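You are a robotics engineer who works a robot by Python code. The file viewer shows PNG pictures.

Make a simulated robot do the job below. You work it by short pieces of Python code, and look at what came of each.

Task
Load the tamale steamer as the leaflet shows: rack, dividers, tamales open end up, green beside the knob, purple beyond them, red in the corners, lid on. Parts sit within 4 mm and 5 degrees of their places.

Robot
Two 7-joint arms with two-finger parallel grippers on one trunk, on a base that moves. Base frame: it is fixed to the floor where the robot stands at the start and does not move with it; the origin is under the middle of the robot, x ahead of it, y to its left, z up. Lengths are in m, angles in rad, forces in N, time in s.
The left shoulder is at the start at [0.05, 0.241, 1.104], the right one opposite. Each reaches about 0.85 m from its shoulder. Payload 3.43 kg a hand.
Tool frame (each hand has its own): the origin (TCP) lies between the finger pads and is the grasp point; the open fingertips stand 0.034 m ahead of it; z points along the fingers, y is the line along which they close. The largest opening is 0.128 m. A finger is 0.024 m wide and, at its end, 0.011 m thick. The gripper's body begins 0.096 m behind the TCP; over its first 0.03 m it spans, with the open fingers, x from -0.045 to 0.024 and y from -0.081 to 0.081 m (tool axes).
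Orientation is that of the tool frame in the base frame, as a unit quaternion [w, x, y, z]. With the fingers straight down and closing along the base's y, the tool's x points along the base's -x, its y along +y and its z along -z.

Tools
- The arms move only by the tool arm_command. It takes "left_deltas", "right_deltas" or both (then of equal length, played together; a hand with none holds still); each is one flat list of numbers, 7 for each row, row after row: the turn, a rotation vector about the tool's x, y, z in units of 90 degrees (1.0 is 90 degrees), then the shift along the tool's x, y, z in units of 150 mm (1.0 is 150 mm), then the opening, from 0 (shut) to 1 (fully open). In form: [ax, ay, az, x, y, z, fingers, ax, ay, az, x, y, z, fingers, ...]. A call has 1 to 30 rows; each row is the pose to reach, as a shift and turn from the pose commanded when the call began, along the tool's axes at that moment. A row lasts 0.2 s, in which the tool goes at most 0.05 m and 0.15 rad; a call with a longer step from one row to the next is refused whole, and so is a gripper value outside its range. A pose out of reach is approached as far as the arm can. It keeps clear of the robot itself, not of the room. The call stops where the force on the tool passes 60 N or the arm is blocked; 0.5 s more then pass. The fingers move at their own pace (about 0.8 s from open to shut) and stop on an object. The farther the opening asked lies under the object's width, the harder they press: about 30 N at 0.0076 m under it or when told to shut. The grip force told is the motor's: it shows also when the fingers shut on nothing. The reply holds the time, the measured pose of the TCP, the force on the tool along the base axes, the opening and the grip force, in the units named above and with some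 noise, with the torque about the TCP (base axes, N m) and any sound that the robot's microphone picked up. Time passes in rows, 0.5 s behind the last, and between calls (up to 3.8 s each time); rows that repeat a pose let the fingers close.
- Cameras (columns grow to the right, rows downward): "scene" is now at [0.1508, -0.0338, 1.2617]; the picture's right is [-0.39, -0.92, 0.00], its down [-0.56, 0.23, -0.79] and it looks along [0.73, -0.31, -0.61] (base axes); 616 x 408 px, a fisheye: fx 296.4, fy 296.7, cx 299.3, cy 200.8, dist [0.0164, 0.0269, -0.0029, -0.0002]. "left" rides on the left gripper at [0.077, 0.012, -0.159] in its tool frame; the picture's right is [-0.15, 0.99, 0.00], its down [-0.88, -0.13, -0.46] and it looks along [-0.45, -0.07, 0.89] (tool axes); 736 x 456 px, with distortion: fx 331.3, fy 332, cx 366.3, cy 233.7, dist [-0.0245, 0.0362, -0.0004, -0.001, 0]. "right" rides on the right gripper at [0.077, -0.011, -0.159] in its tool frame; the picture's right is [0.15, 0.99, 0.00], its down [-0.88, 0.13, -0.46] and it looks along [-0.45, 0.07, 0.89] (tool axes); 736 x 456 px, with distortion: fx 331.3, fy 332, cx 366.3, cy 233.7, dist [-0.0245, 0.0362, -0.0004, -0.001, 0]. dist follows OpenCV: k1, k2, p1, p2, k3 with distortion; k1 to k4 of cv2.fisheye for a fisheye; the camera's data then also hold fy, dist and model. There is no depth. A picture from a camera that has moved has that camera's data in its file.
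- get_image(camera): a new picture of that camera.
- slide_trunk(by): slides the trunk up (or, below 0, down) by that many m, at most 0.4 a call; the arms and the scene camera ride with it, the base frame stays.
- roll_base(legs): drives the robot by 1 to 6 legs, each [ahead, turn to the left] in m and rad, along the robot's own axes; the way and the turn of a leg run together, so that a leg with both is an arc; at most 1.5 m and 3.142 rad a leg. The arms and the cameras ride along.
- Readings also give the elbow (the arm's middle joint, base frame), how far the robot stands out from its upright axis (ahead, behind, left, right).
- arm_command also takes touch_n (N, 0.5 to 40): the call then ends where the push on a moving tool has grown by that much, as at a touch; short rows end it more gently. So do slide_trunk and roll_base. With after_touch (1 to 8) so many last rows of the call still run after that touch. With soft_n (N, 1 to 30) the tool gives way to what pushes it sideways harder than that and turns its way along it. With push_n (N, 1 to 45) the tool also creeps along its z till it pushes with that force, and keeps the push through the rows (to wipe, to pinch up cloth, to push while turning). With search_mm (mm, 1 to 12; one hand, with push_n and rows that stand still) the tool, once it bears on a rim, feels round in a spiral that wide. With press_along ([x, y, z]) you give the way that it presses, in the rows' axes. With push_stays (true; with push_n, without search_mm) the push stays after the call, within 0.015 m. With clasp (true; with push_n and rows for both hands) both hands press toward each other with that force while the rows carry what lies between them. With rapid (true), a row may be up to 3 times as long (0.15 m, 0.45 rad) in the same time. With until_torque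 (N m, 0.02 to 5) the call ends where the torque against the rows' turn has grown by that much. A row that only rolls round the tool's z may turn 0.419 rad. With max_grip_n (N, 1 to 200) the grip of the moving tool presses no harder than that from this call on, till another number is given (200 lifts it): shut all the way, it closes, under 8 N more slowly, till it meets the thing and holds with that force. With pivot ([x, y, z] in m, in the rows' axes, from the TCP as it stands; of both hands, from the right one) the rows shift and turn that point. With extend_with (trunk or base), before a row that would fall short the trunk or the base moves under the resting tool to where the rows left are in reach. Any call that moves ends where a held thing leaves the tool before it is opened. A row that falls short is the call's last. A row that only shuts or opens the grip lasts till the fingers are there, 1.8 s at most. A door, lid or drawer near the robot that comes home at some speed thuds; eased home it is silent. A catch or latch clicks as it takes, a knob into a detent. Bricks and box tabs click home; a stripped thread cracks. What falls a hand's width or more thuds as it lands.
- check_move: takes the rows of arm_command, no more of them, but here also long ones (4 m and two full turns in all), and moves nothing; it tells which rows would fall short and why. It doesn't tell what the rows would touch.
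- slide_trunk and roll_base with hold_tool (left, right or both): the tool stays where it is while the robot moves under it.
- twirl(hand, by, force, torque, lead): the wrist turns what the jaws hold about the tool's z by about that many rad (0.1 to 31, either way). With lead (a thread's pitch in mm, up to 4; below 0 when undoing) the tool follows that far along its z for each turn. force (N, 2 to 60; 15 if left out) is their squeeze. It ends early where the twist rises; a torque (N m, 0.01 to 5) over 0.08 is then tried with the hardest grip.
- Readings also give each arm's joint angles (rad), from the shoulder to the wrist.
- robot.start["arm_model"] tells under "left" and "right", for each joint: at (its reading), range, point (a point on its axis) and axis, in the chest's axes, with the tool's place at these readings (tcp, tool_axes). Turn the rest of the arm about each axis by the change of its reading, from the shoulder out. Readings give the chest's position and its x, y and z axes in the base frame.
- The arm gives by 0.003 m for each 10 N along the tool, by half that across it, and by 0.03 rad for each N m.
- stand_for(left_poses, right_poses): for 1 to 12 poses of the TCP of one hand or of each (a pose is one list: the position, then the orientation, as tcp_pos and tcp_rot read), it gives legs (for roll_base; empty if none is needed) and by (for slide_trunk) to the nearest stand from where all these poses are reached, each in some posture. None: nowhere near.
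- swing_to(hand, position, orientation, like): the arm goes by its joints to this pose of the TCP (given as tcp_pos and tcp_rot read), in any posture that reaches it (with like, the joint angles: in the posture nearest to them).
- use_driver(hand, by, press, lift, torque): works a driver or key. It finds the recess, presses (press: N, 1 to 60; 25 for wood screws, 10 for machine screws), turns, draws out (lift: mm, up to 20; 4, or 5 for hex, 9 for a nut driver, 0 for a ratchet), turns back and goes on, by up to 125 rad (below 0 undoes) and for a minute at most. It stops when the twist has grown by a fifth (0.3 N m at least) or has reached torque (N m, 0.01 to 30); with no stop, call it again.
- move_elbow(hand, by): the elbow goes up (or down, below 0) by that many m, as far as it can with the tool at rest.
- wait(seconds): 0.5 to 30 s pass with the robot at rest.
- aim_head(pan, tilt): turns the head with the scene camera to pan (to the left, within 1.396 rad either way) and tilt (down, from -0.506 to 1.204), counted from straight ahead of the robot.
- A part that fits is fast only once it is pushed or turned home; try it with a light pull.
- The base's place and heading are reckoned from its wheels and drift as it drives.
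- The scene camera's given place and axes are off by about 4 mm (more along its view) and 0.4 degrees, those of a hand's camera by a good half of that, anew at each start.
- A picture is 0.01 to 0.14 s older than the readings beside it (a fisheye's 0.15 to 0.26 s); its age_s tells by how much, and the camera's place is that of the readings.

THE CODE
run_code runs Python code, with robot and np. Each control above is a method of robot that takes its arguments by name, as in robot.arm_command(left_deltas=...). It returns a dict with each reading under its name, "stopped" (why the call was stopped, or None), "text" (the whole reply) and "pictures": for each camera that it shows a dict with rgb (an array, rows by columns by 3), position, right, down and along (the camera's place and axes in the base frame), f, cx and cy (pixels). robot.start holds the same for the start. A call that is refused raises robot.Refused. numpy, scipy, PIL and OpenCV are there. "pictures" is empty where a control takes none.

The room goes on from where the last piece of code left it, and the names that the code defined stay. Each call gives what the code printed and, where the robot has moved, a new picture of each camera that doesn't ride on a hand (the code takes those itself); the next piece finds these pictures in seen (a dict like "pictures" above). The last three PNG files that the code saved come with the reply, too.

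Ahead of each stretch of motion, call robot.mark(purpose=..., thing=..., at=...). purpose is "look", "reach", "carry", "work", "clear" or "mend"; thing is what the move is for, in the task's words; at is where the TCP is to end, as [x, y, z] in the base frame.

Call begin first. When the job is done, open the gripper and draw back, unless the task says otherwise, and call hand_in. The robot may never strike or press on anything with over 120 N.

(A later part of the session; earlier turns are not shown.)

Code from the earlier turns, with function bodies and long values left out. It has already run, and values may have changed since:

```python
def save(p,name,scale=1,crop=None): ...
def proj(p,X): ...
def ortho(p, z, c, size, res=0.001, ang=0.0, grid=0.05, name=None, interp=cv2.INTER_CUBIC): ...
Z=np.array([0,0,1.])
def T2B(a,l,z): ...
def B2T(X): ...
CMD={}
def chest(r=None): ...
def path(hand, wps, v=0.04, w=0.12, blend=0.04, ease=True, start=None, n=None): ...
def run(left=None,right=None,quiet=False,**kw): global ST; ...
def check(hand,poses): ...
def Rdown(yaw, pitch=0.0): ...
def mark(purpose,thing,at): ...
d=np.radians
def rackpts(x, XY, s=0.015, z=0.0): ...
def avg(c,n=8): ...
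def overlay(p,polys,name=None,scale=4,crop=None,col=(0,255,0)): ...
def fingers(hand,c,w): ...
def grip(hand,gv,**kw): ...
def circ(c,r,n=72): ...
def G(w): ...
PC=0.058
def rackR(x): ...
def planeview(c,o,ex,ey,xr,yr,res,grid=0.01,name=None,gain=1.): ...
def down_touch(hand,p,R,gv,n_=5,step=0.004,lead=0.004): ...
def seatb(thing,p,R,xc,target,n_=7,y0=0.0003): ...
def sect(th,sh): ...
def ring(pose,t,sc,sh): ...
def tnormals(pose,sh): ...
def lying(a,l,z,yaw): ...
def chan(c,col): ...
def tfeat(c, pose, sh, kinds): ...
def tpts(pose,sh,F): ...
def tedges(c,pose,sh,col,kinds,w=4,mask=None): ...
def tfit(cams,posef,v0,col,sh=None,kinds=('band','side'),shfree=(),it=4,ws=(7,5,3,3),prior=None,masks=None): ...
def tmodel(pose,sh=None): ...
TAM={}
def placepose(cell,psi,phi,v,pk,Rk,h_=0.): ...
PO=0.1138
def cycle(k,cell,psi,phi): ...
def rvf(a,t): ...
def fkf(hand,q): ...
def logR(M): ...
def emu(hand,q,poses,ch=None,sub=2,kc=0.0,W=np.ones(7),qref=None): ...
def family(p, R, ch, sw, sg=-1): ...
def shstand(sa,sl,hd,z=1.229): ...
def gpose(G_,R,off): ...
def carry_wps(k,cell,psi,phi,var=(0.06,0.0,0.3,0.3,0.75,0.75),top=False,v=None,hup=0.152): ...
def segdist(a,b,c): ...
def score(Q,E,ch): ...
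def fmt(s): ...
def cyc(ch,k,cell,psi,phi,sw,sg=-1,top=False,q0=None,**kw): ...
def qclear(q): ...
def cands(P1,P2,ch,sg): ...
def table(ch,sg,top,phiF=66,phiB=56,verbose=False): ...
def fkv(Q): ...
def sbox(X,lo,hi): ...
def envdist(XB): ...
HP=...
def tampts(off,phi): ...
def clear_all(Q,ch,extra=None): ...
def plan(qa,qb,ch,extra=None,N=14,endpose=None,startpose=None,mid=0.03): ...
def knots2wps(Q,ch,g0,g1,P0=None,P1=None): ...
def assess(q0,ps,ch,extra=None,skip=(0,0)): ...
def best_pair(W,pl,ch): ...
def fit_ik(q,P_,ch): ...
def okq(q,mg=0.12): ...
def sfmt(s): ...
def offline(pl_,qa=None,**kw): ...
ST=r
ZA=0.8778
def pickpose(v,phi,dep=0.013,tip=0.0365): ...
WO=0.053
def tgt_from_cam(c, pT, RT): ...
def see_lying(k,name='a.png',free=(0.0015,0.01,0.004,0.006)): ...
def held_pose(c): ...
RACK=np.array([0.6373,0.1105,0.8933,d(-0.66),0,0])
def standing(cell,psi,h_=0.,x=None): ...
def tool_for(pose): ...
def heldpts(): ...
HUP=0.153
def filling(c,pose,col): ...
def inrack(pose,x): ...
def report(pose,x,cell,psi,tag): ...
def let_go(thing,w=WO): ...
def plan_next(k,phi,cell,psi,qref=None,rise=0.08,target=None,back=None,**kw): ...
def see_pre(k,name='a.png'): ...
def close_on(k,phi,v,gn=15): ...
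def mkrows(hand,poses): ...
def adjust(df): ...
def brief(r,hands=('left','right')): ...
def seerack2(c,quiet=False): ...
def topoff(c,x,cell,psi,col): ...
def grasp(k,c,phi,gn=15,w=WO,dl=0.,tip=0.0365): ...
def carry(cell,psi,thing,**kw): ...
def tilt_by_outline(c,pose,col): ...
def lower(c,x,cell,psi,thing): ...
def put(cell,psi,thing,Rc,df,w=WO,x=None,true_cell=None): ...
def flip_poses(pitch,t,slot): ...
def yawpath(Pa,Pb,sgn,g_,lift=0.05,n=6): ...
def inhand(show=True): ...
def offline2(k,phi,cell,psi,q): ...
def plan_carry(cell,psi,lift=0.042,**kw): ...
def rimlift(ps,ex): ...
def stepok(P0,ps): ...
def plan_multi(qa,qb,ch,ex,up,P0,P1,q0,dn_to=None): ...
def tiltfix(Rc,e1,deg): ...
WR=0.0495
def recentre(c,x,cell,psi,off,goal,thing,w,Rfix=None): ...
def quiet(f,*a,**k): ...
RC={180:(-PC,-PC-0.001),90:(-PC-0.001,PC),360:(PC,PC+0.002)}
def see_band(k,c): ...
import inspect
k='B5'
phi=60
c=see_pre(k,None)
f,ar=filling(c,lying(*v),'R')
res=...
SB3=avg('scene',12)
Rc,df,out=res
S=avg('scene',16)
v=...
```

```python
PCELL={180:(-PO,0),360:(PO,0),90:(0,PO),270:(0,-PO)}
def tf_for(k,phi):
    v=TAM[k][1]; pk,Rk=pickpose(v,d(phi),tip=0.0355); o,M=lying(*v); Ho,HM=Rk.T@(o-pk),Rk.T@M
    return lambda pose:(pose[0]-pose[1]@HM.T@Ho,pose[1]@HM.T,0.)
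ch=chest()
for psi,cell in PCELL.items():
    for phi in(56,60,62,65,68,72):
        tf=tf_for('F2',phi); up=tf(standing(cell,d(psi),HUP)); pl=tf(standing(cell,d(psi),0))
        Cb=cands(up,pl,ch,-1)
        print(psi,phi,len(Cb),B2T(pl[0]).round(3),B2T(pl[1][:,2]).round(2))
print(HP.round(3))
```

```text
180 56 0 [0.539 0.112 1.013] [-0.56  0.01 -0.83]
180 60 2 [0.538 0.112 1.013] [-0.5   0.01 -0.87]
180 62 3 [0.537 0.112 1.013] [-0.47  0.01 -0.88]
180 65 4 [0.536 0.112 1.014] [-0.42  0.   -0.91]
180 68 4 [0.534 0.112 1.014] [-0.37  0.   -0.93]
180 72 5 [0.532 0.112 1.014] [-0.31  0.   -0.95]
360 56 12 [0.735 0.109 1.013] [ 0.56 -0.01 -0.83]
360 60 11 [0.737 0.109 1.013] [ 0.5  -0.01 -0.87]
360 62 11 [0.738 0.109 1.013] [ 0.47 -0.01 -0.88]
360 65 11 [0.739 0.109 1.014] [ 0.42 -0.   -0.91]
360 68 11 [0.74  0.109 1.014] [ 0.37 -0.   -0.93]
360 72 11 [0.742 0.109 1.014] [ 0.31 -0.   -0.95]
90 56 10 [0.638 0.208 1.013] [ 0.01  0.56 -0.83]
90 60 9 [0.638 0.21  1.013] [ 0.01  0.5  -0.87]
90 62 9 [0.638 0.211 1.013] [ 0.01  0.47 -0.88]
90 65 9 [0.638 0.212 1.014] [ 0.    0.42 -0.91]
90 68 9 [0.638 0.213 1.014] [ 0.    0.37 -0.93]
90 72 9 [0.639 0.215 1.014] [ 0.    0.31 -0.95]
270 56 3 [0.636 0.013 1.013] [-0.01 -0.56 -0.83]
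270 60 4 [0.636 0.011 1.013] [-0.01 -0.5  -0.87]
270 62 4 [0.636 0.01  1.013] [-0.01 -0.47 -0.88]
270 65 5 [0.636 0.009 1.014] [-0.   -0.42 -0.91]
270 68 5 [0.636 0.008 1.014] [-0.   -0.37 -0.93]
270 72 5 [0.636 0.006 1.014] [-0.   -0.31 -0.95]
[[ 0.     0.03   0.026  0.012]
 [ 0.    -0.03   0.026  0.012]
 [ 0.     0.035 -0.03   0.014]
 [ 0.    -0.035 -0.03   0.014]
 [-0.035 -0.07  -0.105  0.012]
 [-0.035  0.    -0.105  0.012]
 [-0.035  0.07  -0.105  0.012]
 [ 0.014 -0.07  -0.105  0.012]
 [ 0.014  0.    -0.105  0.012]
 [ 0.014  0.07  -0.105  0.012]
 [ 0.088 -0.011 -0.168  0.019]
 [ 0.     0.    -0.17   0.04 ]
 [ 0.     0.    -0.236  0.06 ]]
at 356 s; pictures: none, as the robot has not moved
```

```python
k='F2'; phi=68
ps,ok,qe=plan_next(k,phi,PCELL[180],180)
print(ok)
```

```text
return rows=31 m=0.21 j=4 vmax=0.17 err=0.0001 env=0.009 slf=0.146 q6=-0.36 [-0.68  0.61  0.28  2.3   0.59 -0.45  0.06]
every row is in reach
carry rows=33 m=0.0 j=6 vmax=0.15 err=0.0002 env=0.01 slf=0.15 q6=-0.31 lift=0.004
   next carry F2 180 rows=33 m=0.0 j=6 vmax=0.15 err=0.0002 env=0.01 slf=0.15 q6=-0.31 lift=0.004 [ 1.8  0.1 -1.4  1.3  2.1 -2.   1.1]
True
at 356 s; pictures: scene
```

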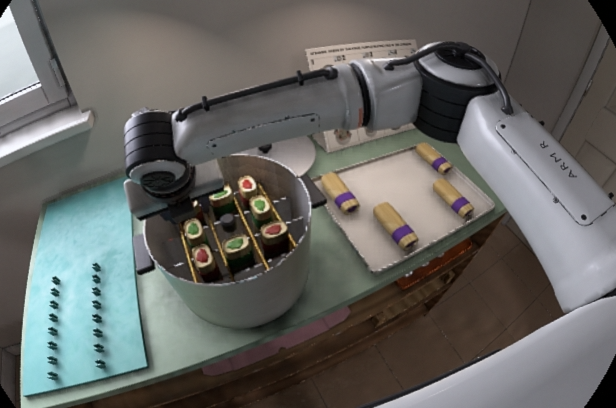

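```python
mark('reach','purple tamale',pickpose(TAM[k][1],d(phi))[0]); run(right=ps); c=see_pre(k)
```

```text
t=362.8  right T=[ 0.4973 -0.221   0.9434] err=[-2.  -0.6  2.7] F=[-0.6 -0.3  0.2] w=0.0528 gf=0.1 q=[-0.69  0.62  0.29  2.31  0.59 -0.45  0.08]
F2 filling offset (wide=left, up) mm [0.6 0.6] area 371 cam bias [-0.0001  0.0019  0.0003]
at 363 s; pictures: scene, a.png
```

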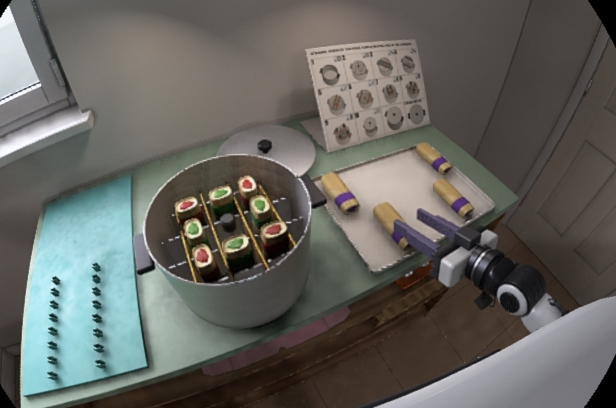

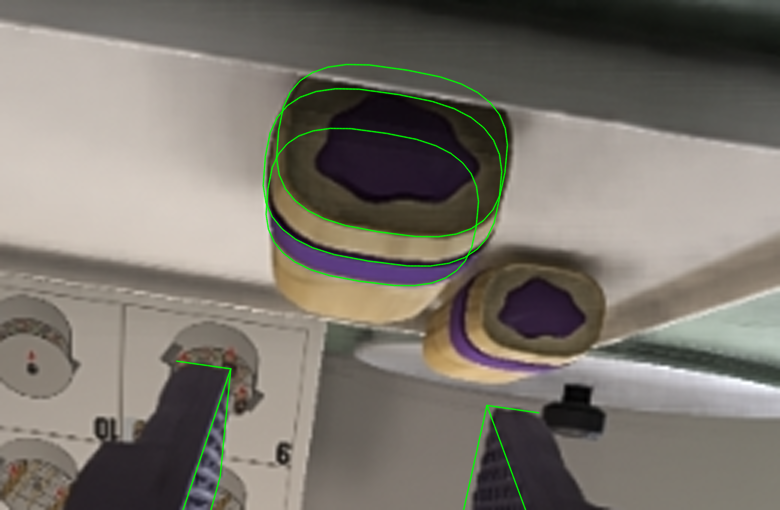

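```python
RK1=avg('right',12); SK1=avg('scene',12)
if grasp(k,c,phi,dl=0,tip=0.0355): res=carry(PCELL[180],180,'purple tamale')
```

```text
down F [-0.7 -0.  -0.2]
t=365.4  right T=[ 0.4983 -0.2221  0.8912] err=[-1.2 -1.   2.5] F=[-0.5  0.3 -0.1] w=0.0458 gf=14.7 q=[-0.66  0.59  0.18  2.17  0.56 -0.31  0.02]
carry rows=33 m=0.01 j=6 vmax=0.15 err=0.0002 env=0.01 slf=0.153 q6=-0.31 lift=0.004
every row is in reach
t=371.5  right T=[0.5338 0.1111 1.1706] err=[-0.6  0.1  3.8] F=[-0.2 -0.2 -0.2] w=0.0458 gf=14.5 q=[ 1.83  0.08 -1.41  1.27  2.12 -2.    1.14]
  left toward [ 1.  -0.3 -0. ] tilt 0.0 centre 0.8 score 0.82
  scene toward [0.1 1.  0. ] tilt -0.6 centre 5.8 score 0.73
  filling [-0.2 -0. ] 358
at 371 s; pictures: scene, a.png
```

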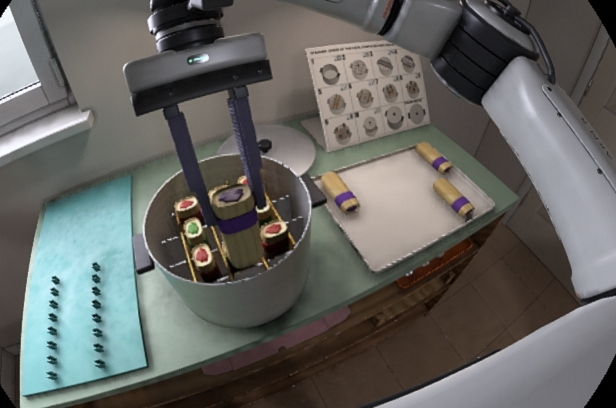

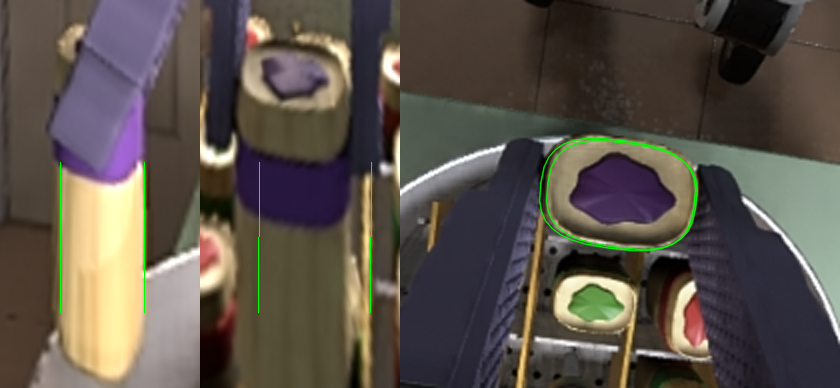

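```python
Rc,df,out=res
x=seerack2(Rc)
xx=RACK if x is None else x
cs=[np.array([T2B(xx[0]+0.138*np.cos(t),xx[1]+0.138*np.sin(t),1.035+xx[2]-RACK[2]) for t in np.linspace(0,2*np.pi,90)])]
cs+=tmodel(standing(PCELL[180],d(180),0,xx))[:1]+tmodel(standing((-PC,0),d(180),0,xx))[:1]
overlay(Rc,cs,'a.png',2,(130,60,600,400))
```

```text
rack 6 [-0.  -0.2  0.5] [ 0.09  0.02 -0.06] res 0.11
at 371 s; pictures: a.png
```

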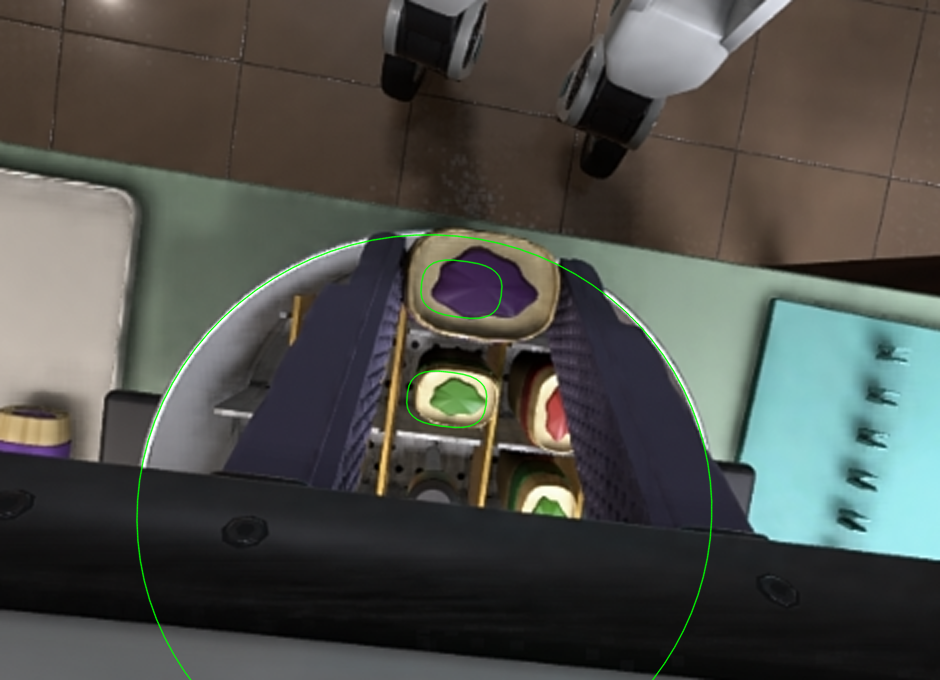

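```python
print(topoff(Rc,x,(-PC,0),180,'G'), B2T(Rc['position']))
Lc=avg('left',12)
pose=standing((-PC,0),d(180),0,x); u=proj(Rc,pose[0]).astype(int)
cs=tmodel(pose)
for l_ in(-PC/2,PC/2): cs.append(rackpts(x,np.array([[-0.12,l_],[0.0,l_]]))+Z*0.08)
overlay(Rc,cs,'a.png',7,(u[0]-60,u[1]-45,u[0]+70,u[1]+70))
u=proj(Lc,T2B(*RACK[:3])+Z*0.12).astype(int)
cs=[]
for cell,psi in (((-PC,0),180),((PC,0),0),((0,PC),90),((0,-PC),270),((PC,PC),0),((PC,-PC),270),((-PC,PC),90),((-PC,-PC),180)): cs+=tmodel(standing(cell,d(psi),0))[:1]
overlay(Lc,cs,'b.png',4,(u[0]-120,u[1]-100,u[0]+120,u[1]+100))
```

```text
(array([-0.4,  5.1]), 357) [0.5233 0.0982 1.3449]
at 371 s; pictures: a.png, b.png
```

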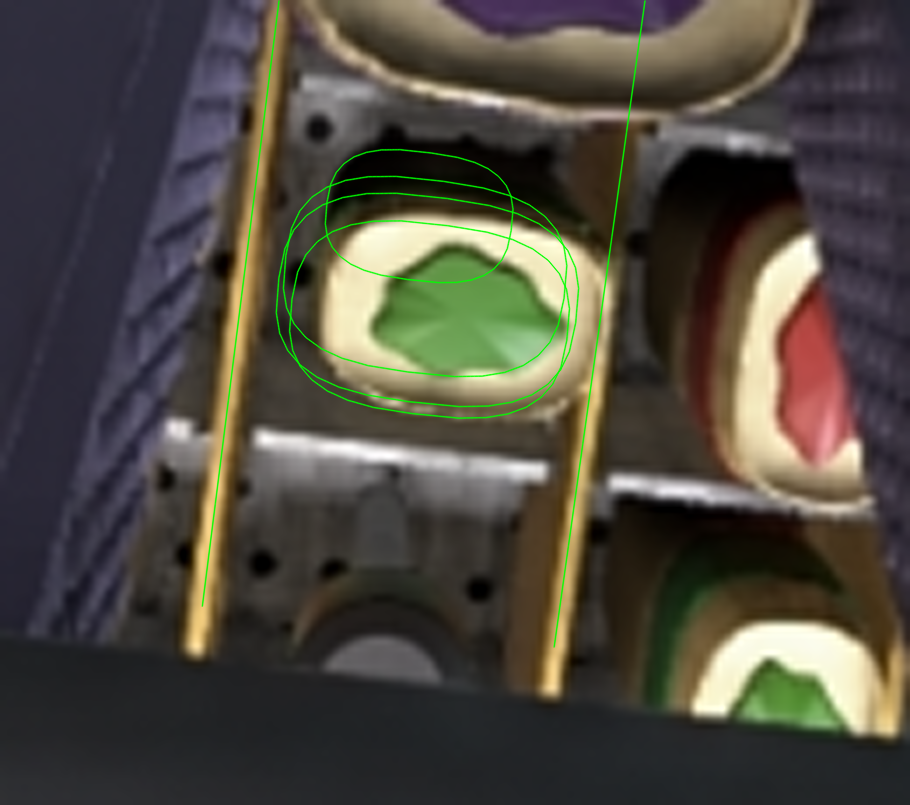

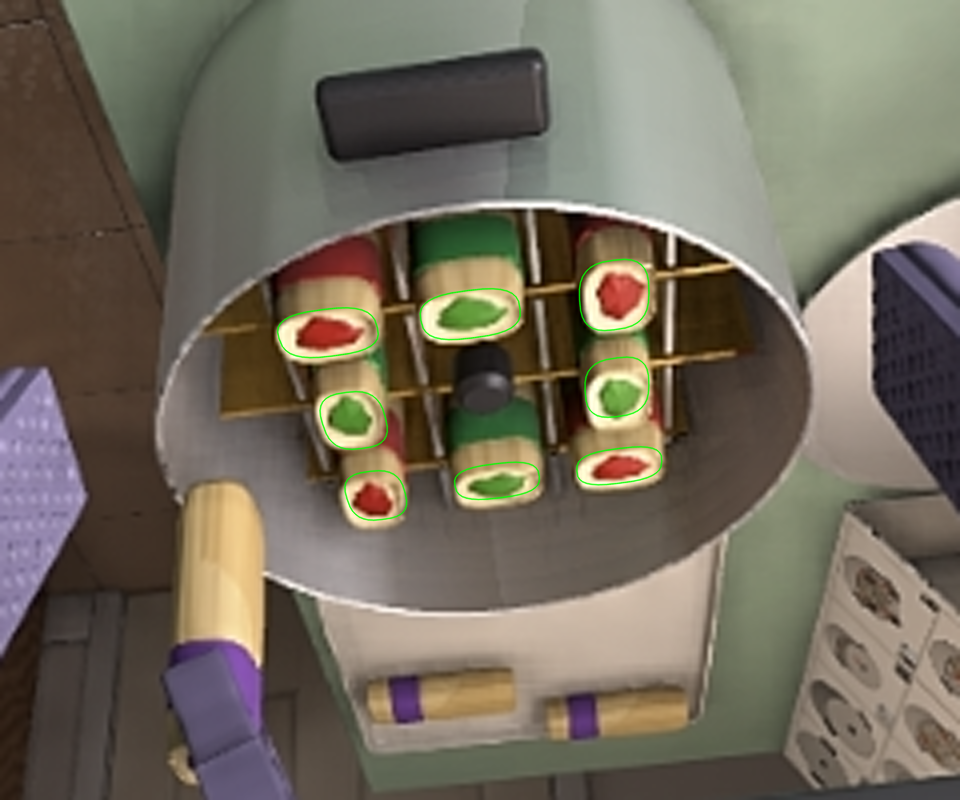

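```python
PL=[('G',(-PC,0),180),('G',(PC,0),0),('G',(0,PC),90),('G',(0,-PC),270),('R',(PC,PC),0),('R',(PC,-PC),270),('R',(-PC,PC),90),('R',(-PC,-PC),180)]
for col,cell,psi in PL:
    print(col,np.sign(cell),'left',topoff(Lc,RACK,cell,psi,col),'scene',topoff(SK1,RACK,cell,psi,col))
ims=[]
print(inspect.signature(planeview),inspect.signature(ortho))
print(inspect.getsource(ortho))
save(Rc,'a.png',5,(270,120,480,260))
```

```text
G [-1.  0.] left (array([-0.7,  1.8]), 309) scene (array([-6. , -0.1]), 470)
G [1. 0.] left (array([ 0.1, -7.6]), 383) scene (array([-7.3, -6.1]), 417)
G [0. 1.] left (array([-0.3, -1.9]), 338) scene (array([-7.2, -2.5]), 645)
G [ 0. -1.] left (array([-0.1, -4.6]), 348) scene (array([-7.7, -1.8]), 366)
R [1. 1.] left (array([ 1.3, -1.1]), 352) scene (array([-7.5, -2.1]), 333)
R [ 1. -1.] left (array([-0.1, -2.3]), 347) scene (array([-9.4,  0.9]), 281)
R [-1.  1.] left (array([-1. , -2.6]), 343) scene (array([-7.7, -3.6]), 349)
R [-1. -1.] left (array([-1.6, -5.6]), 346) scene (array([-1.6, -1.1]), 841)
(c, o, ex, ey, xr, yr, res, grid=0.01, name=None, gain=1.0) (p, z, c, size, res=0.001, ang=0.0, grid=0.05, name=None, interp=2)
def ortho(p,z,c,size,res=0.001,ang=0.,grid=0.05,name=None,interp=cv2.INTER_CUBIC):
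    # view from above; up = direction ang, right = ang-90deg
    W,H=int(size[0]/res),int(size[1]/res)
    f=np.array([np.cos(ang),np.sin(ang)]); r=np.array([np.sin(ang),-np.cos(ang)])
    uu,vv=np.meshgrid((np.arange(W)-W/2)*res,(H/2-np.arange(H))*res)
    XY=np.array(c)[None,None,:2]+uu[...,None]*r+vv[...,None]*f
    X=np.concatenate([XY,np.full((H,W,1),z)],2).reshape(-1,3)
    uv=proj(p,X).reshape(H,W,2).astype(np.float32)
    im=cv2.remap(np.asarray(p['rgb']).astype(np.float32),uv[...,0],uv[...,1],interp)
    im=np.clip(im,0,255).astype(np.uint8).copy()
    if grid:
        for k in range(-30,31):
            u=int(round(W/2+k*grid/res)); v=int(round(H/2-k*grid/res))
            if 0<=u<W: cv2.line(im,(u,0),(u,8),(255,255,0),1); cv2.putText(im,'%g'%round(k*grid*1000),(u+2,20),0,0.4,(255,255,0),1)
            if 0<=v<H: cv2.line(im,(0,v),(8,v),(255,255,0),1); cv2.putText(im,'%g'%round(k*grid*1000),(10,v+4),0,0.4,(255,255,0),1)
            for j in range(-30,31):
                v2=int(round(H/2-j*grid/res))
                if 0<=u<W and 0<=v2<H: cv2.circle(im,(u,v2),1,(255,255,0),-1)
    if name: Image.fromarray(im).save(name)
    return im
at 371 s; pictures: a.png
```

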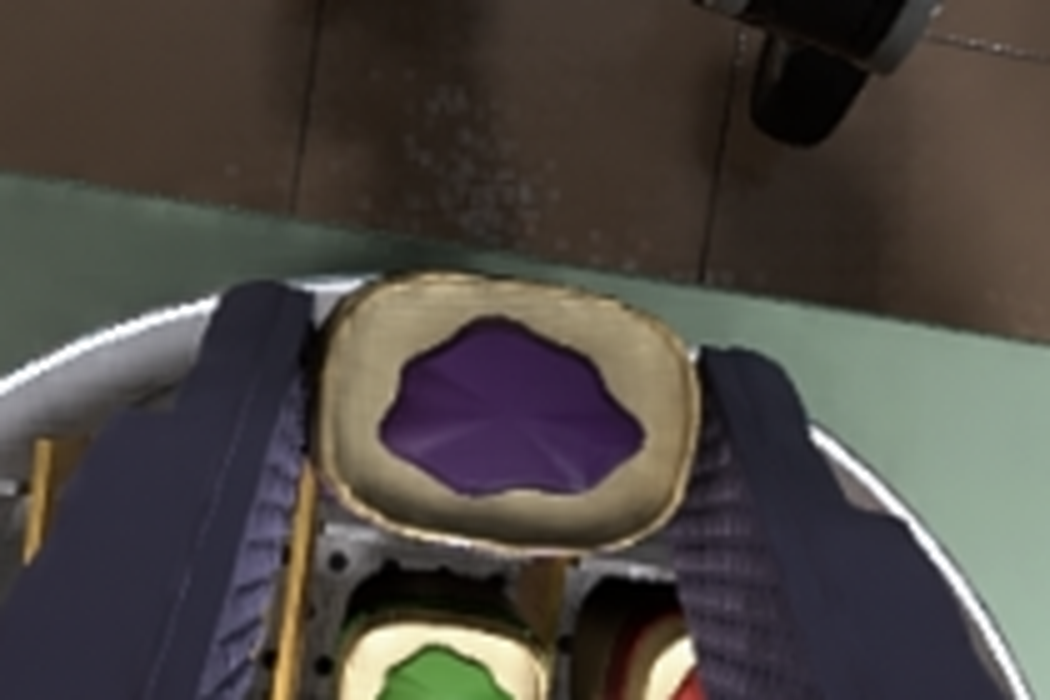

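```python
put(PCELL[180],180,'purple tamale',Rc,df,w=WO,x=x)
```

```text
above top [-0.6 -0.3] bottom [-1.2 -0.1] h 153.9 yaw -0.0
F [ 0.9 -1.  -0.5]
t=375.6 STOP:stopped in row 5 (right hand): the force on the tool changed by as much as  right T=[0.536  0.1114 1.0188] err=[ 0.9  0.  10.8] F=[ 0.5  0.7 -1.4] w=0.0458 gf=14.4 q=[ 1.68  0.12 -1.7   1.42  2.02 -1.66  1.06]
few dots 1
down top [1.1 1. ] bottom [1.5 0.8] h 2.2 yaw 0.1
after release: top moved mm [0.4 0.8] area 352 w 0.0587
few dots 1
stands at (array([1.9, 1.5]), 359)
at 378 s; pictures: scene
```

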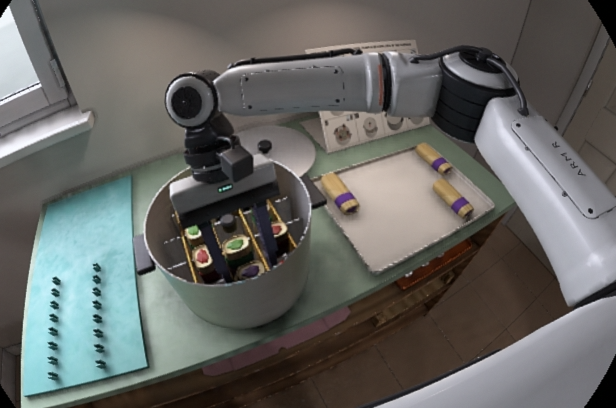

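```python
r=robot.get_image(camera='right'); print({k_:r[k_] for k_ in r if 'right' in k_ and k_!='pictures'} if isinstance(r,dict) else r)
c=avg('right',10)
xx=x
cs=[circ(T2B(xx[0],xx[1],1.035+xx[2]-RACK[2]),0.138)]
cs+=tmodel(standing(PCELL[180],d(180),0,xx))[:1]+tmodel(standing((-PC,0),d(180),0,xx))[:1]
for l_ in(-PC/2,PC/2): cs.append(rackpts(x,np.array([[-0.13,l_],[0.0,l_]]))+Z*0.08)
for a_ in(-PC*1.5,-PC/2): cs.append(rackpts(x,np.array([[a_,l_] for l_ in np.linspace(-0.1,0.1,9)]))+Z*0.08)
overlay(c,cs,'a.png',3,(200,110,540,370))
```

```text
{}
at 378 s; pictures: a.png
```

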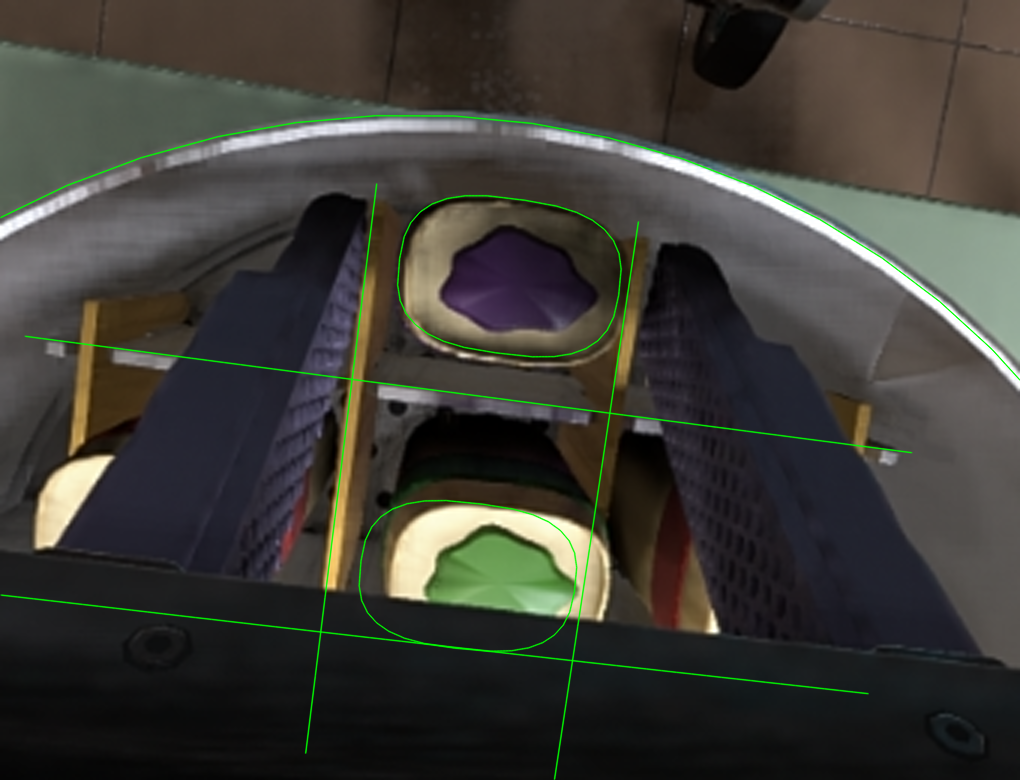

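```python
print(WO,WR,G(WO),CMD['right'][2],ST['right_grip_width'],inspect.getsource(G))
print(ST['text'] if 'text' in ST else ST.keys())
```

```text
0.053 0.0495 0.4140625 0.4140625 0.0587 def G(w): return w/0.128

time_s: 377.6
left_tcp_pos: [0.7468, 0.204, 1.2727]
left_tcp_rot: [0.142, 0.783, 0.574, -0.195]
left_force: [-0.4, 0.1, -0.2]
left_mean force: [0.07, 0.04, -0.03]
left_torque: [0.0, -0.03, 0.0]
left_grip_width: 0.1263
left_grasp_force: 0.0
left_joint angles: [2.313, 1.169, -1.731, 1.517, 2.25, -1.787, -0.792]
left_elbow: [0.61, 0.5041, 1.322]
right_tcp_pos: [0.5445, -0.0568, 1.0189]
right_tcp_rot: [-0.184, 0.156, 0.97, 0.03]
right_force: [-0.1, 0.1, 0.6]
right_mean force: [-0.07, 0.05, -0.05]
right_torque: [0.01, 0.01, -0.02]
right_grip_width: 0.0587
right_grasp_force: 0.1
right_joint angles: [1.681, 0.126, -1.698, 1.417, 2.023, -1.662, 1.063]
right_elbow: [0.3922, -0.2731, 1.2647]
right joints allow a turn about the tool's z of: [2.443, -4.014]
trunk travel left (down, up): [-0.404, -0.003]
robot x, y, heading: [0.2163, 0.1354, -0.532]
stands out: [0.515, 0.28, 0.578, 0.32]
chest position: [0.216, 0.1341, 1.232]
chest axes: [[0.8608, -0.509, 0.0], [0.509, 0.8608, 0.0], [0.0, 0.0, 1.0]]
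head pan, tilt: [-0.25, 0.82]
at 378 s; pictures: none, as the robot has not moved
```

```python
def narrow_pose(axis_top,head,lean=12,depth=0.023):
    R=Rdown(d(head)+RACK[3],d(lean)); return axis_top-Z*depth-0.034*R[:,2],R
ch=chest(); q0=np.array(ST['right_joint angles']); p0,R0,g0=CMD['right']
top=standing((-PC,0.005),d(180),0)[0]
for head in(270,90):
  for lean in (0,12,20):
    pn,Rn=narrow_pose(top,head,lean)
    ps=path('right',[(p0+Z*0.06,R0,g0),(pn+Z*0.06,Rn,G(0.042))],blend=0.012,v=0.04,w=0.135)
    Qe,s=assess(q0,ps+[(pn+Z*0.03,Rn,0),(pn,Rn,0)],ch,None,(4,4)); print(head,lean,sfmt(s),Qe[-1].round(2))
```

```text
270 0 rows=17 m=0.26 j=6 vmax=0.14 err=0.0002 env=0.003 slf=0.165 q6=-1.28 [ 1.95  0.13 -1.92  1.6   1.95 -1.28  2.71]
270 12 rows=18 m=0.25 j=7 vmax=0.13 err=0.0002 env=0.002 slf=0.146 q6=-1.42 [ 1.98 -0.06 -1.97  1.48  1.96 -1.42  2.75]
270 20 rows=18 m=0.22 j=2 vmax=0.13 err=0.0003 env=0.0 slf=0.13 q6=-1.52 [ 1.98 -0.18 -2.    1.39  1.96 -1.52  2.76]
90 0 rows=17 m=0.23 j=6 vmax=0.12 err=0.0002 env=0.003 slf=0.167 q6=-1.58 [ 1.65  0.18 -1.57  1.6   1.65 -1.58 -0.36]
90 12 rows=17 m=0.25 j=6 vmax=0.14 err=0.0002 env=0.002 slf=0.171 q6=-1.45 [ 1.57  0.34 -1.5   1.69  1.66 -1.45 -0.43]
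90 20 rows=18 m=0.26 j=6 vmax=0.14 err=0.0003 env=0.0 slf=0.171 q6=-1.37 [ 1.5   0.44 -1.45  1.73  1.69 -1.37 -0.5 ]
at 378 s; pictures: none, as the robot has not moved
```

```python
pn,Rn=narrow_pose(top,90,5)
ps=path('right',[(p0+Z*0.062,R0,g0),(pn+Z*0.058,Rn,G(0.041))],blend=0.012,v=0.04,w=0.135)
t=check('right',ps+[(pn,Rn,0)]); print(t)
if 'every' in t:
    mark('mend','green tamale',pn); run(right=ps)
    c=avg('right',10); x=seerack2(c)
    xx=RACK if x is None else x
    print(topoff(c,xx,(-PC,0),180,'G'),topoff(c,RACK,(-PC,0),180,'G'))
    cs=[circ(T2B(xx[0],xx[1],1.035+xx[2]-RACK[2]),0.138)]+fingers('right',c,ST['right_grip_width'])
    for col,cell,psi in PL+[('P',PCELL[180],180)]: cs+=tmodel(standing(cell,d(psi),0,xx))[:1]
    overlay(c,cs,'a.png',2,(130,20,600,400))
```

```text
every row is in reach
t=381.2  right T=[0.5793 0.1137 1.0836] err=[0.  0.5 1.4] F=[0.5 0.1 0.7] w=0.0415 gf=0.1 q=[ 1.71  0.24 -1.46  1.6   1.75 -1.63 -0.4 ]
rack 10 [ 0.4 -3.   0.4] [-0.08 -0.1   0.08] res 0.08
(array([-0.5,  4.5]), 361) (array([0.1, 1.9]), 359)
at 381 s; pictures: scene, a.png
```

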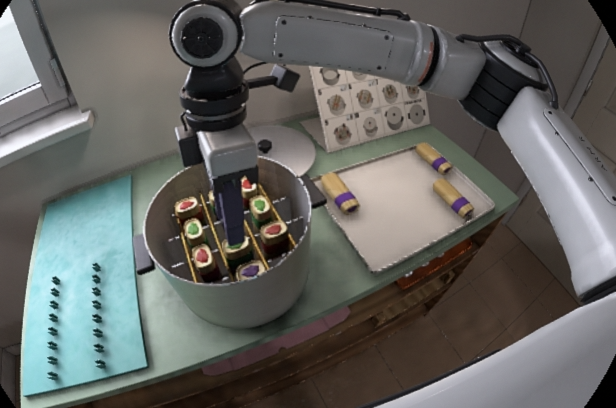

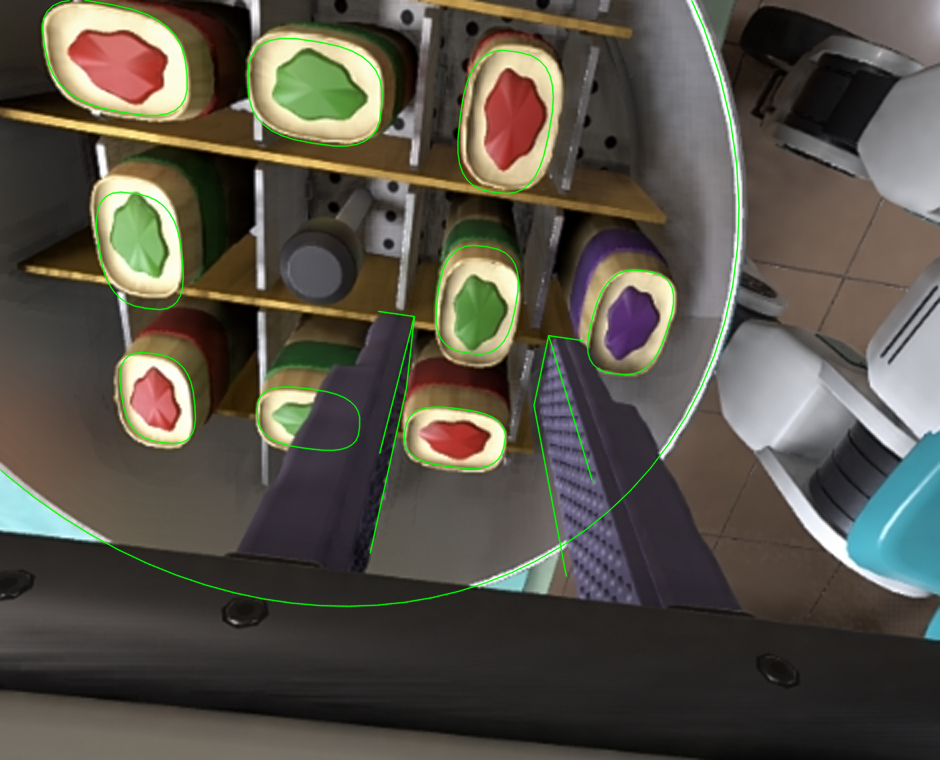

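```python
for col,cell,psi in PL+[('P',PCELL[180],180)]: print(col,np.round(cell,3),topoff(c,x,cell,psi,col))
def mend_narrow(c,x,cell,psi,head,shift_l,thing,col='G',lean=5):
    off,_=topoff(c,x,cell,psi,col)
    top=standing(np.array(cell)+off/1000,d(psi),0,x)[0]; pT,RT=narrow_pose(top,head,lean,0.024); p,R=tgt_from_cam(c,pT,RT); p0,R0,g0=CMD['right']
    dv=rackR(RACK)@np.array([0,shift_l,0]); mark('mend',thing,p+dv)
    r=run(right=path('right',[(np.r_[p[:2],p0[2]-0.012],R,g0),(p,R,g0)],v=0.015,blend=0.004),quiet=True)
    F_=B2T(r['right_force']); print('down F',F_.round(1))
    if abs(F_).max()>3: return None
    grip('right',0,max_grip_n=15)
    if not 0.029<ST['right_grip_width']<0.034: return None
    c1=avg('right',4); o1=topoff(c1,RACK,cell,psi,col); print('gripped',o1)
    run(right=[(p+Z*0.0025,R,0),(p+Z*0.0035+dv*0.4,R,0),(p+Z*0.0035+dv,R,0)],quiet=True)
    down_touch('right',p+dv-Z*0.004,R,0,2.5,step=0.002,lead=0.001)
    c2=avg('right',4); print('set',topoff(c2,RACK,cell,psi,col))
    p1,R1,_=CMD['right']; mark('clear',thing,p1+Z*0.06); run(right=[(p1,R1,G(0.039))])
    c3=avg('right',8); print('released',topoff(c3,RACK,cell,psi,col)); x3=seerack2(c3)
    if x3 is not None: print('stands at',topoff(c3,x3,cell,psi,col))
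    return c3
c3=mend_narrow(c,x,(-PC,0),180,90,-0.0048,'green tamale')
if c3 is not None: save(c3,'a.png',2,(130,20,600,400))
print(topoff(avg('left',8),RACK,(-PC,0),180,'G'))
```

```text
G [-0.058  0.   ] (array([-0.5,  4.5]), 361)
G [0.058 0.   ] (array([-0.6, -5. ]), 392)
G [0.    0.058] (array([ 7. , -1.7]), 300)
G [ 0.    -0.058] (array([-0.3, -0.6]), 381)
R [0.058 0.058] (array([0.5, 1.4]), 373)
R [ 0.058 -0.058] (array([-0.6,  1.8]), 385)
R [-0.058  0.058] (array([-1.5,  0.1]), 317)
R [-0.058 -0.058] (array([-1.5, -1.8]), 366)
P [-0.114  0.   ] (array([0.4, 0.1]), 347)
down F [ 0.1 -0.1 -0.9]
t=383.8  right T=[0.5793 0.1108 1.0249] err=[-0.3 -0.4  1.8] F=[-0.1 -0.4  0.9] w=0.0313 gf=13.9 q=[ 1.61  0.26 -1.52  1.65  1.65 -1.54 -0.39]
gripped (array([1.1, 2.4]), 361)
t=386.3 STOP:stopped in row 5 (right hand): the force on the tool changed by as much as  right T=[0.5781 0.1063 1.0249] err=[-1.5 -0.1  5.8] F=[-1.   0.7 -1.2] w=0.0319 gf=14.5 q=[ 1.61  0.27 -1.52  1.66  1.65 -1.54 -0.4 ]
set (array([-0. , -2.9]), 366)
t=387.7  right T=[0.5794 0.1049 1.0271] err=[-0.1 -1.5  4.8] F=[-1.1  0.6 -0.1] w=0.0386 gf=0.0 q=[ 1.61  0.27 -1.52  1.66  1.65 -1.55 -0.4 ]
released (array([ 0.6, -3.5]), 364)
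rack 8 [ 1.3 -2.8  0.5] [-0.06 -0.12  0.05] res 0.07
stands at (array([-0.7, -1.3]), 362)
(array([-0.7, -3.4]), 326)
at 388 s; pictures: scene, a.png
```

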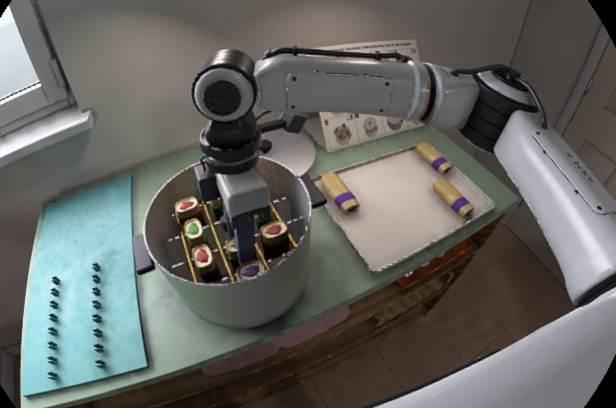

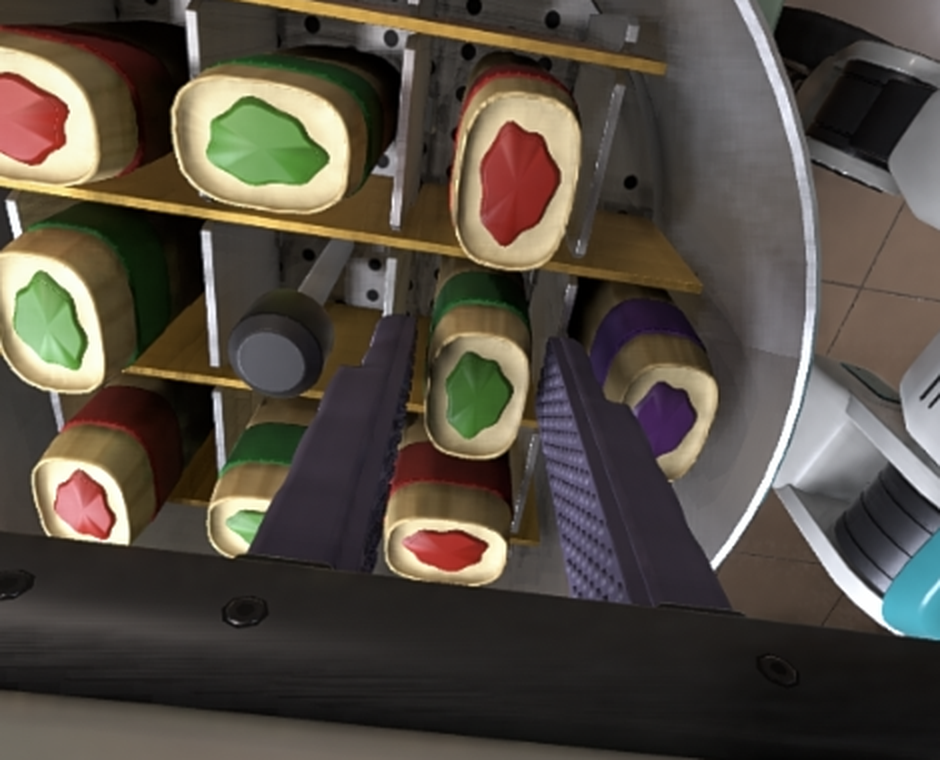

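```python
p0,R0,g0=CMD['right']
top=standing((PC,-0.005),d(0),0)[0]; pn,Rn=narrow_pose(top,90,5,0.024); pn=pn+T2B(0.0012,-0.003,0)-T2B(0,0,0)
ps=path('right',[(p0+Z*0.046,R0,g0),(pn+Z*0.046,Rn,g0)],blend=0.01,v=0.035,w=0.135)
t=check('right',ps+[(pn,Rn,0)]); print(t)
if 'every' in t:
    mark('mend','green tamale',pn); run(right=ps)
    c=avg('right',10); x=seerack2(c)
    xx=RACK if x is None else x
    print(topoff(c,xx,(PC,0),0,'G'),topoff(c,RACK,(PC,0),0,'G'))
    cs=[circ(T2B(xx[0],xx[1],1.035+xx[2]-RACK[2]),0.138)]+fingers('right',c,ST['right_grip_width'])
    for col,cell,psi in PL+[('P',PCELL[180],180)]: cs+=tmodel(standing(cell,d(psi),0,xx))[:1]
    overlay(c,cs,'a.png',2,(230,20,700,400))
    for col,cell,psi in PL+[('P',PCELL[180],180)]: print(col,np.round(cell,3),topoff(c,xx,cell,psi,col))
```

```text
every row is in reach
t=389.4  right T=[0.6949 0.0971 1.0731] err=[-1.5 -1.8  3.9] F=[-0.4  0.7 -0.2] w=0.0386 gf=0.1 q=[ 1.69  0.02 -1.49  0.98  1.69 -1.65 -0.82]
rack 17 [ 0.5 -1.9  0.4] [-0.01 -0.18 -0.2 ] res 0.09
(array([ 0.2, -5.3]), 362) (array([ 0.3, -6.4]), 364)
G [-0.058  0.   ] (array([-0.1, -1.1]), 347)
G [0.058 0.   ] (array([ 0.2, -5.3]), 362)
G [0.    0.058] (array([6.9, 0. ]), 551)
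G [ 0.    -0.058] (array([ 0.3, -0.9]), 362)
R [0.058 0.058] (array([1.4, 1.3]), 353)
R [ 0.058 -0.058] (array([0.2, 1.5]), 371)
R [-0.058  0.058] (array([ 0.1, -0.1]), 349)
R [-0.058 -0.058] (array([-0.8, -2.1]), 359)
P [-0.114  0.   ] (array([ 0.8, -0.2]), 342)
at 389 s; pictures: scene, a.png
```

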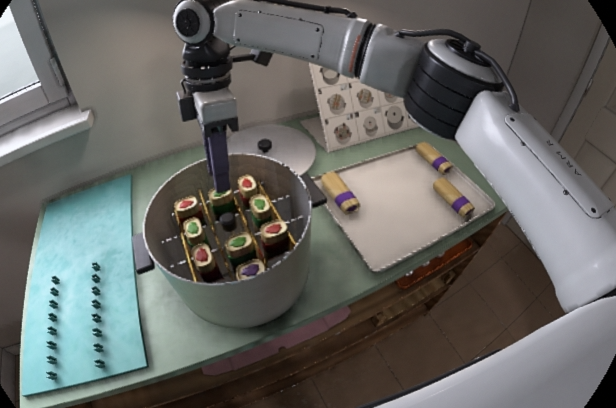

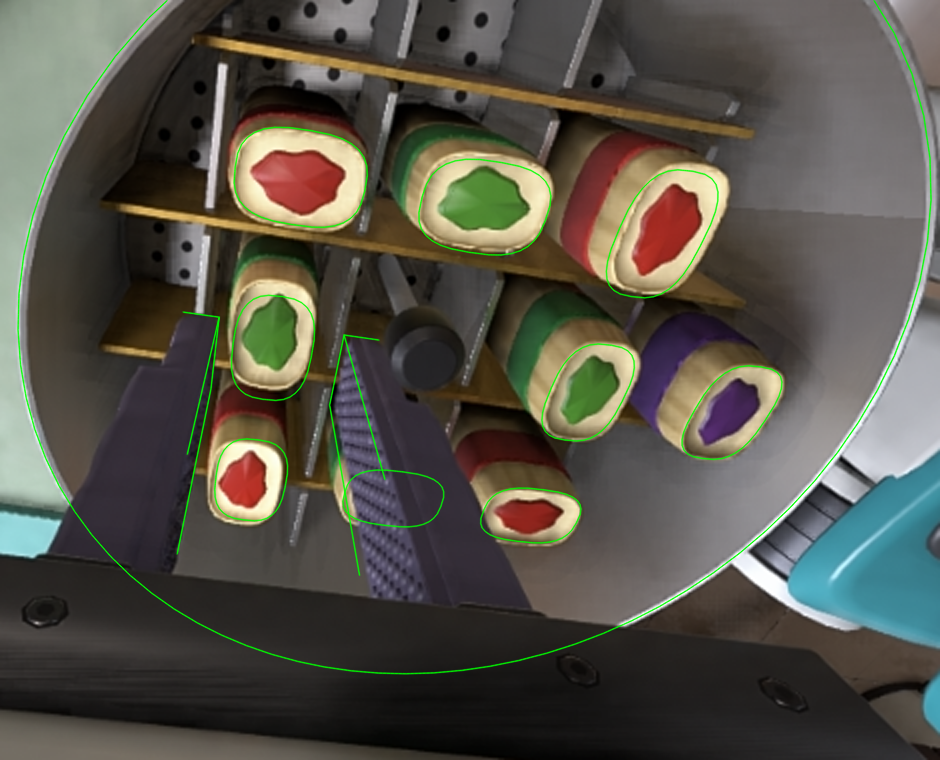

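```python
c3=mend_narrow(c,x,(PC,0),0,90,0.0050,'green tamale')
if c3 is not None: save(c3,'a.png',2,(230,20,700,400))
print(topoff(avg('left',8),RACK,(PC,0),0,'G'))
```

```text
down F [-0.1 -0.3 -0.6]
t=391.5  right T=[0.6962 0.0994 1.0262] err=[-0.7 -1.6  5. ] F=[-0.8  0.4  0.3] w=0.0318 gf=15.2 q=[ 1.61  0.03 -1.52  1.01  1.64 -1.58 -0.8 ]
gripped (array([-0.3, -6.4]), 368)
t=393.9 STOP:stopped in row 5 (right hand): the force on the tool changed by as much as  right T=[0.6953 0.1056 1.0262] err=[-1.7 -0.4  9. ] F=[ 0.5 -0.7  0.8] w=0.0318 gf=15.4 q=[ 1.61  0.02 -1.51  1.    1.63 -1.58 -0.8 ]
set (array([ 0. , -2.6]), 365)
t=395.5  right T=[0.6961 0.1054 1.0267] err=[-0.9 -0.5  6.3] F=[-0.7  0.1 -0.1] w=0.0385 gf=0.0 q=[ 1.61  0.02 -1.51  1.    1.63 -1.58 -0.8 ]
released (array([ 1.2, -1.8]), 363)
rack 13 [ 1.1 -2.3  0.2] [-0.04 -0.06 -0.06] res 0.08
stands at (array([0.3, 0.2]), 362)
(array([ 0.7, -1.8]), 329)
at 395 s; pictures: scene, a.png
```

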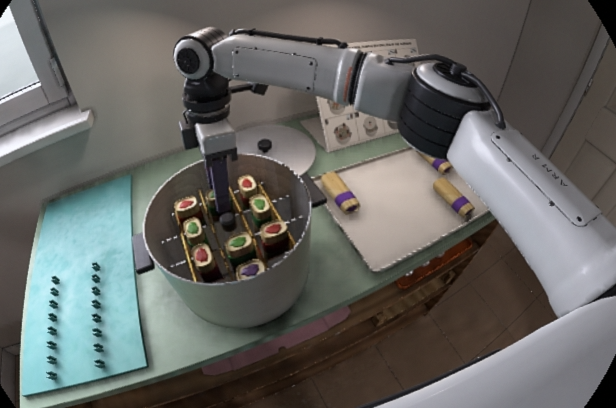

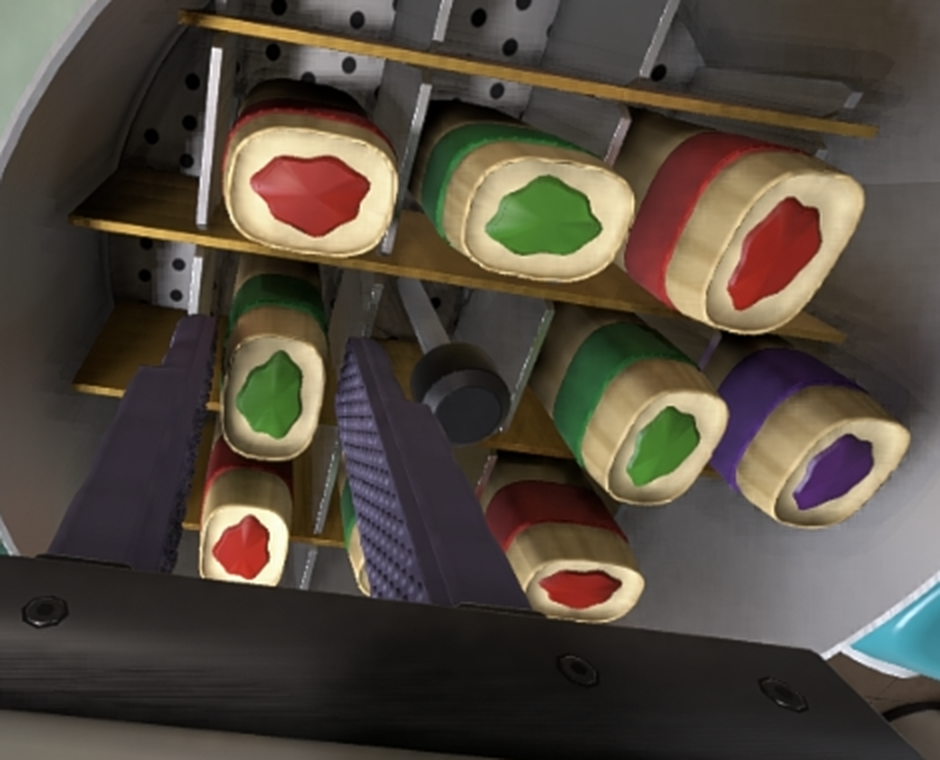

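```python
k='F5'; phi=68
ps,ok,qe=plan_next(k,phi,PCELL[360],360,rise=0.07)
print(ok)
if ok: mark('reach','purple tamale',pickpose(TAM[k][1],d(phi))[0]); run(right=ps); c=see_pre(k)
```

```text
return rows=26 m=0.27 j=1 vmax=0.23 err=0.0001 env=0.017 slf=0.16 q6=-0.24 [-0.89  1.11  0.53  1.74  2.5  -0.24 -1.39]
every row is in reach
carry rows=34 m=0.36 j=6 vmax=0.16 err=0.0003 env=0.01 slf=0.158 q6=-0.27 lift=0.004
   next carry F5 360 rows=34 m=0.36 j=6 vmax=0.16 err=0.0003 env=0.01 slf=0.158 q6=-0.27 lift=0.004 [ 1.7 -0.  -1.3  1.1  1.3 -1.6 -2.3]
True
t=401.2  right T=[ 0.4907 -0.4194  0.948 ] err=[-1.4 -2.   7.3] F=[-0.4  0.3  0.1] w=0.0526 gf=0.0 q=[-0.85  1.07  0.56  1.76  2.28 -0.29 -1.19]
F5 filling offset (wide=left, up) mm [-0.6  0.4] area 372 cam bias [0.0004 0.0006 0.0045]
at 401 s; pictures: scene, a.png
```

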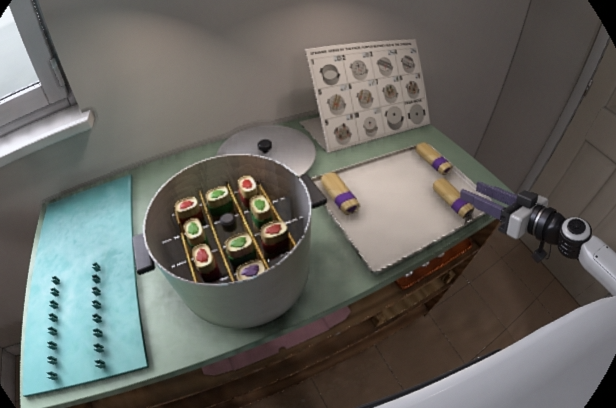

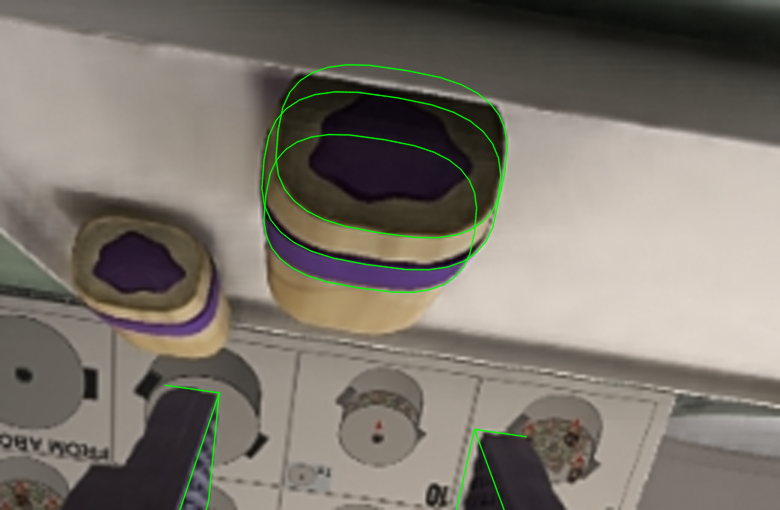

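```python
CMD['right'][0]=CMD['right'][0]+Z*0.0055
if grasp(k,c,phi,dl=0,tip=0.0355): res=carry(PCELL[360],360,'purple tamale')
Rc,df,out=res; x=seerack2(Rc)
xx=RACK if x is None else x
cs=[circ(T2B(xx[0],xx[1],1.035+xx[2]-RACK[2]),0.138)]
for col,cell,psi in PL: cs+=tmodel(standing(cell,d(psi),0,xx))[:1]
overlay(Rc,cs,'b.png',2,(130,60,600,400))
```

```text
down F [0.9 0.2 0.2]
t=403.6  right T=[ 0.4907 -0.4185  0.8924] err=[-1.  -0.6  2.4] F=[-1.   0.1  0.4] w=0.0457 gf=14.6 q=[-0.62  0.94  0.37  1.62  2.3  -0.36 -1.38]
carry rows=34 m=0.34 j=6 vmax=0.16 err=0.0003 env=0.01 slf=0.158 q6=-0.33 lift=0.004
every row is in reach
t=409.9  right T=[0.7398 0.1099 1.1691] err=[-0.4  0.   2.3] F=[0.  0.3 0.2] w=0.0457 gf=14.8 q=[ 1.72 -0.01 -1.24  1.1   1.25 -1.68 -2.3 ]
  left toward [1.  0.2 0. ] tilt 0.5 centre -2.6 score 0.82
  scene toward [0.1 1.  0. ] tilt 1.3 centre 0.4 score 0.52
  filling [-0.4 -0.1] 366
rack 5 [ 4.1 -0.7 -0.1] [ 0.05  0.01 -0.  ] res 0.17
at 410 s; pictures: scene, a.png, b.png
```

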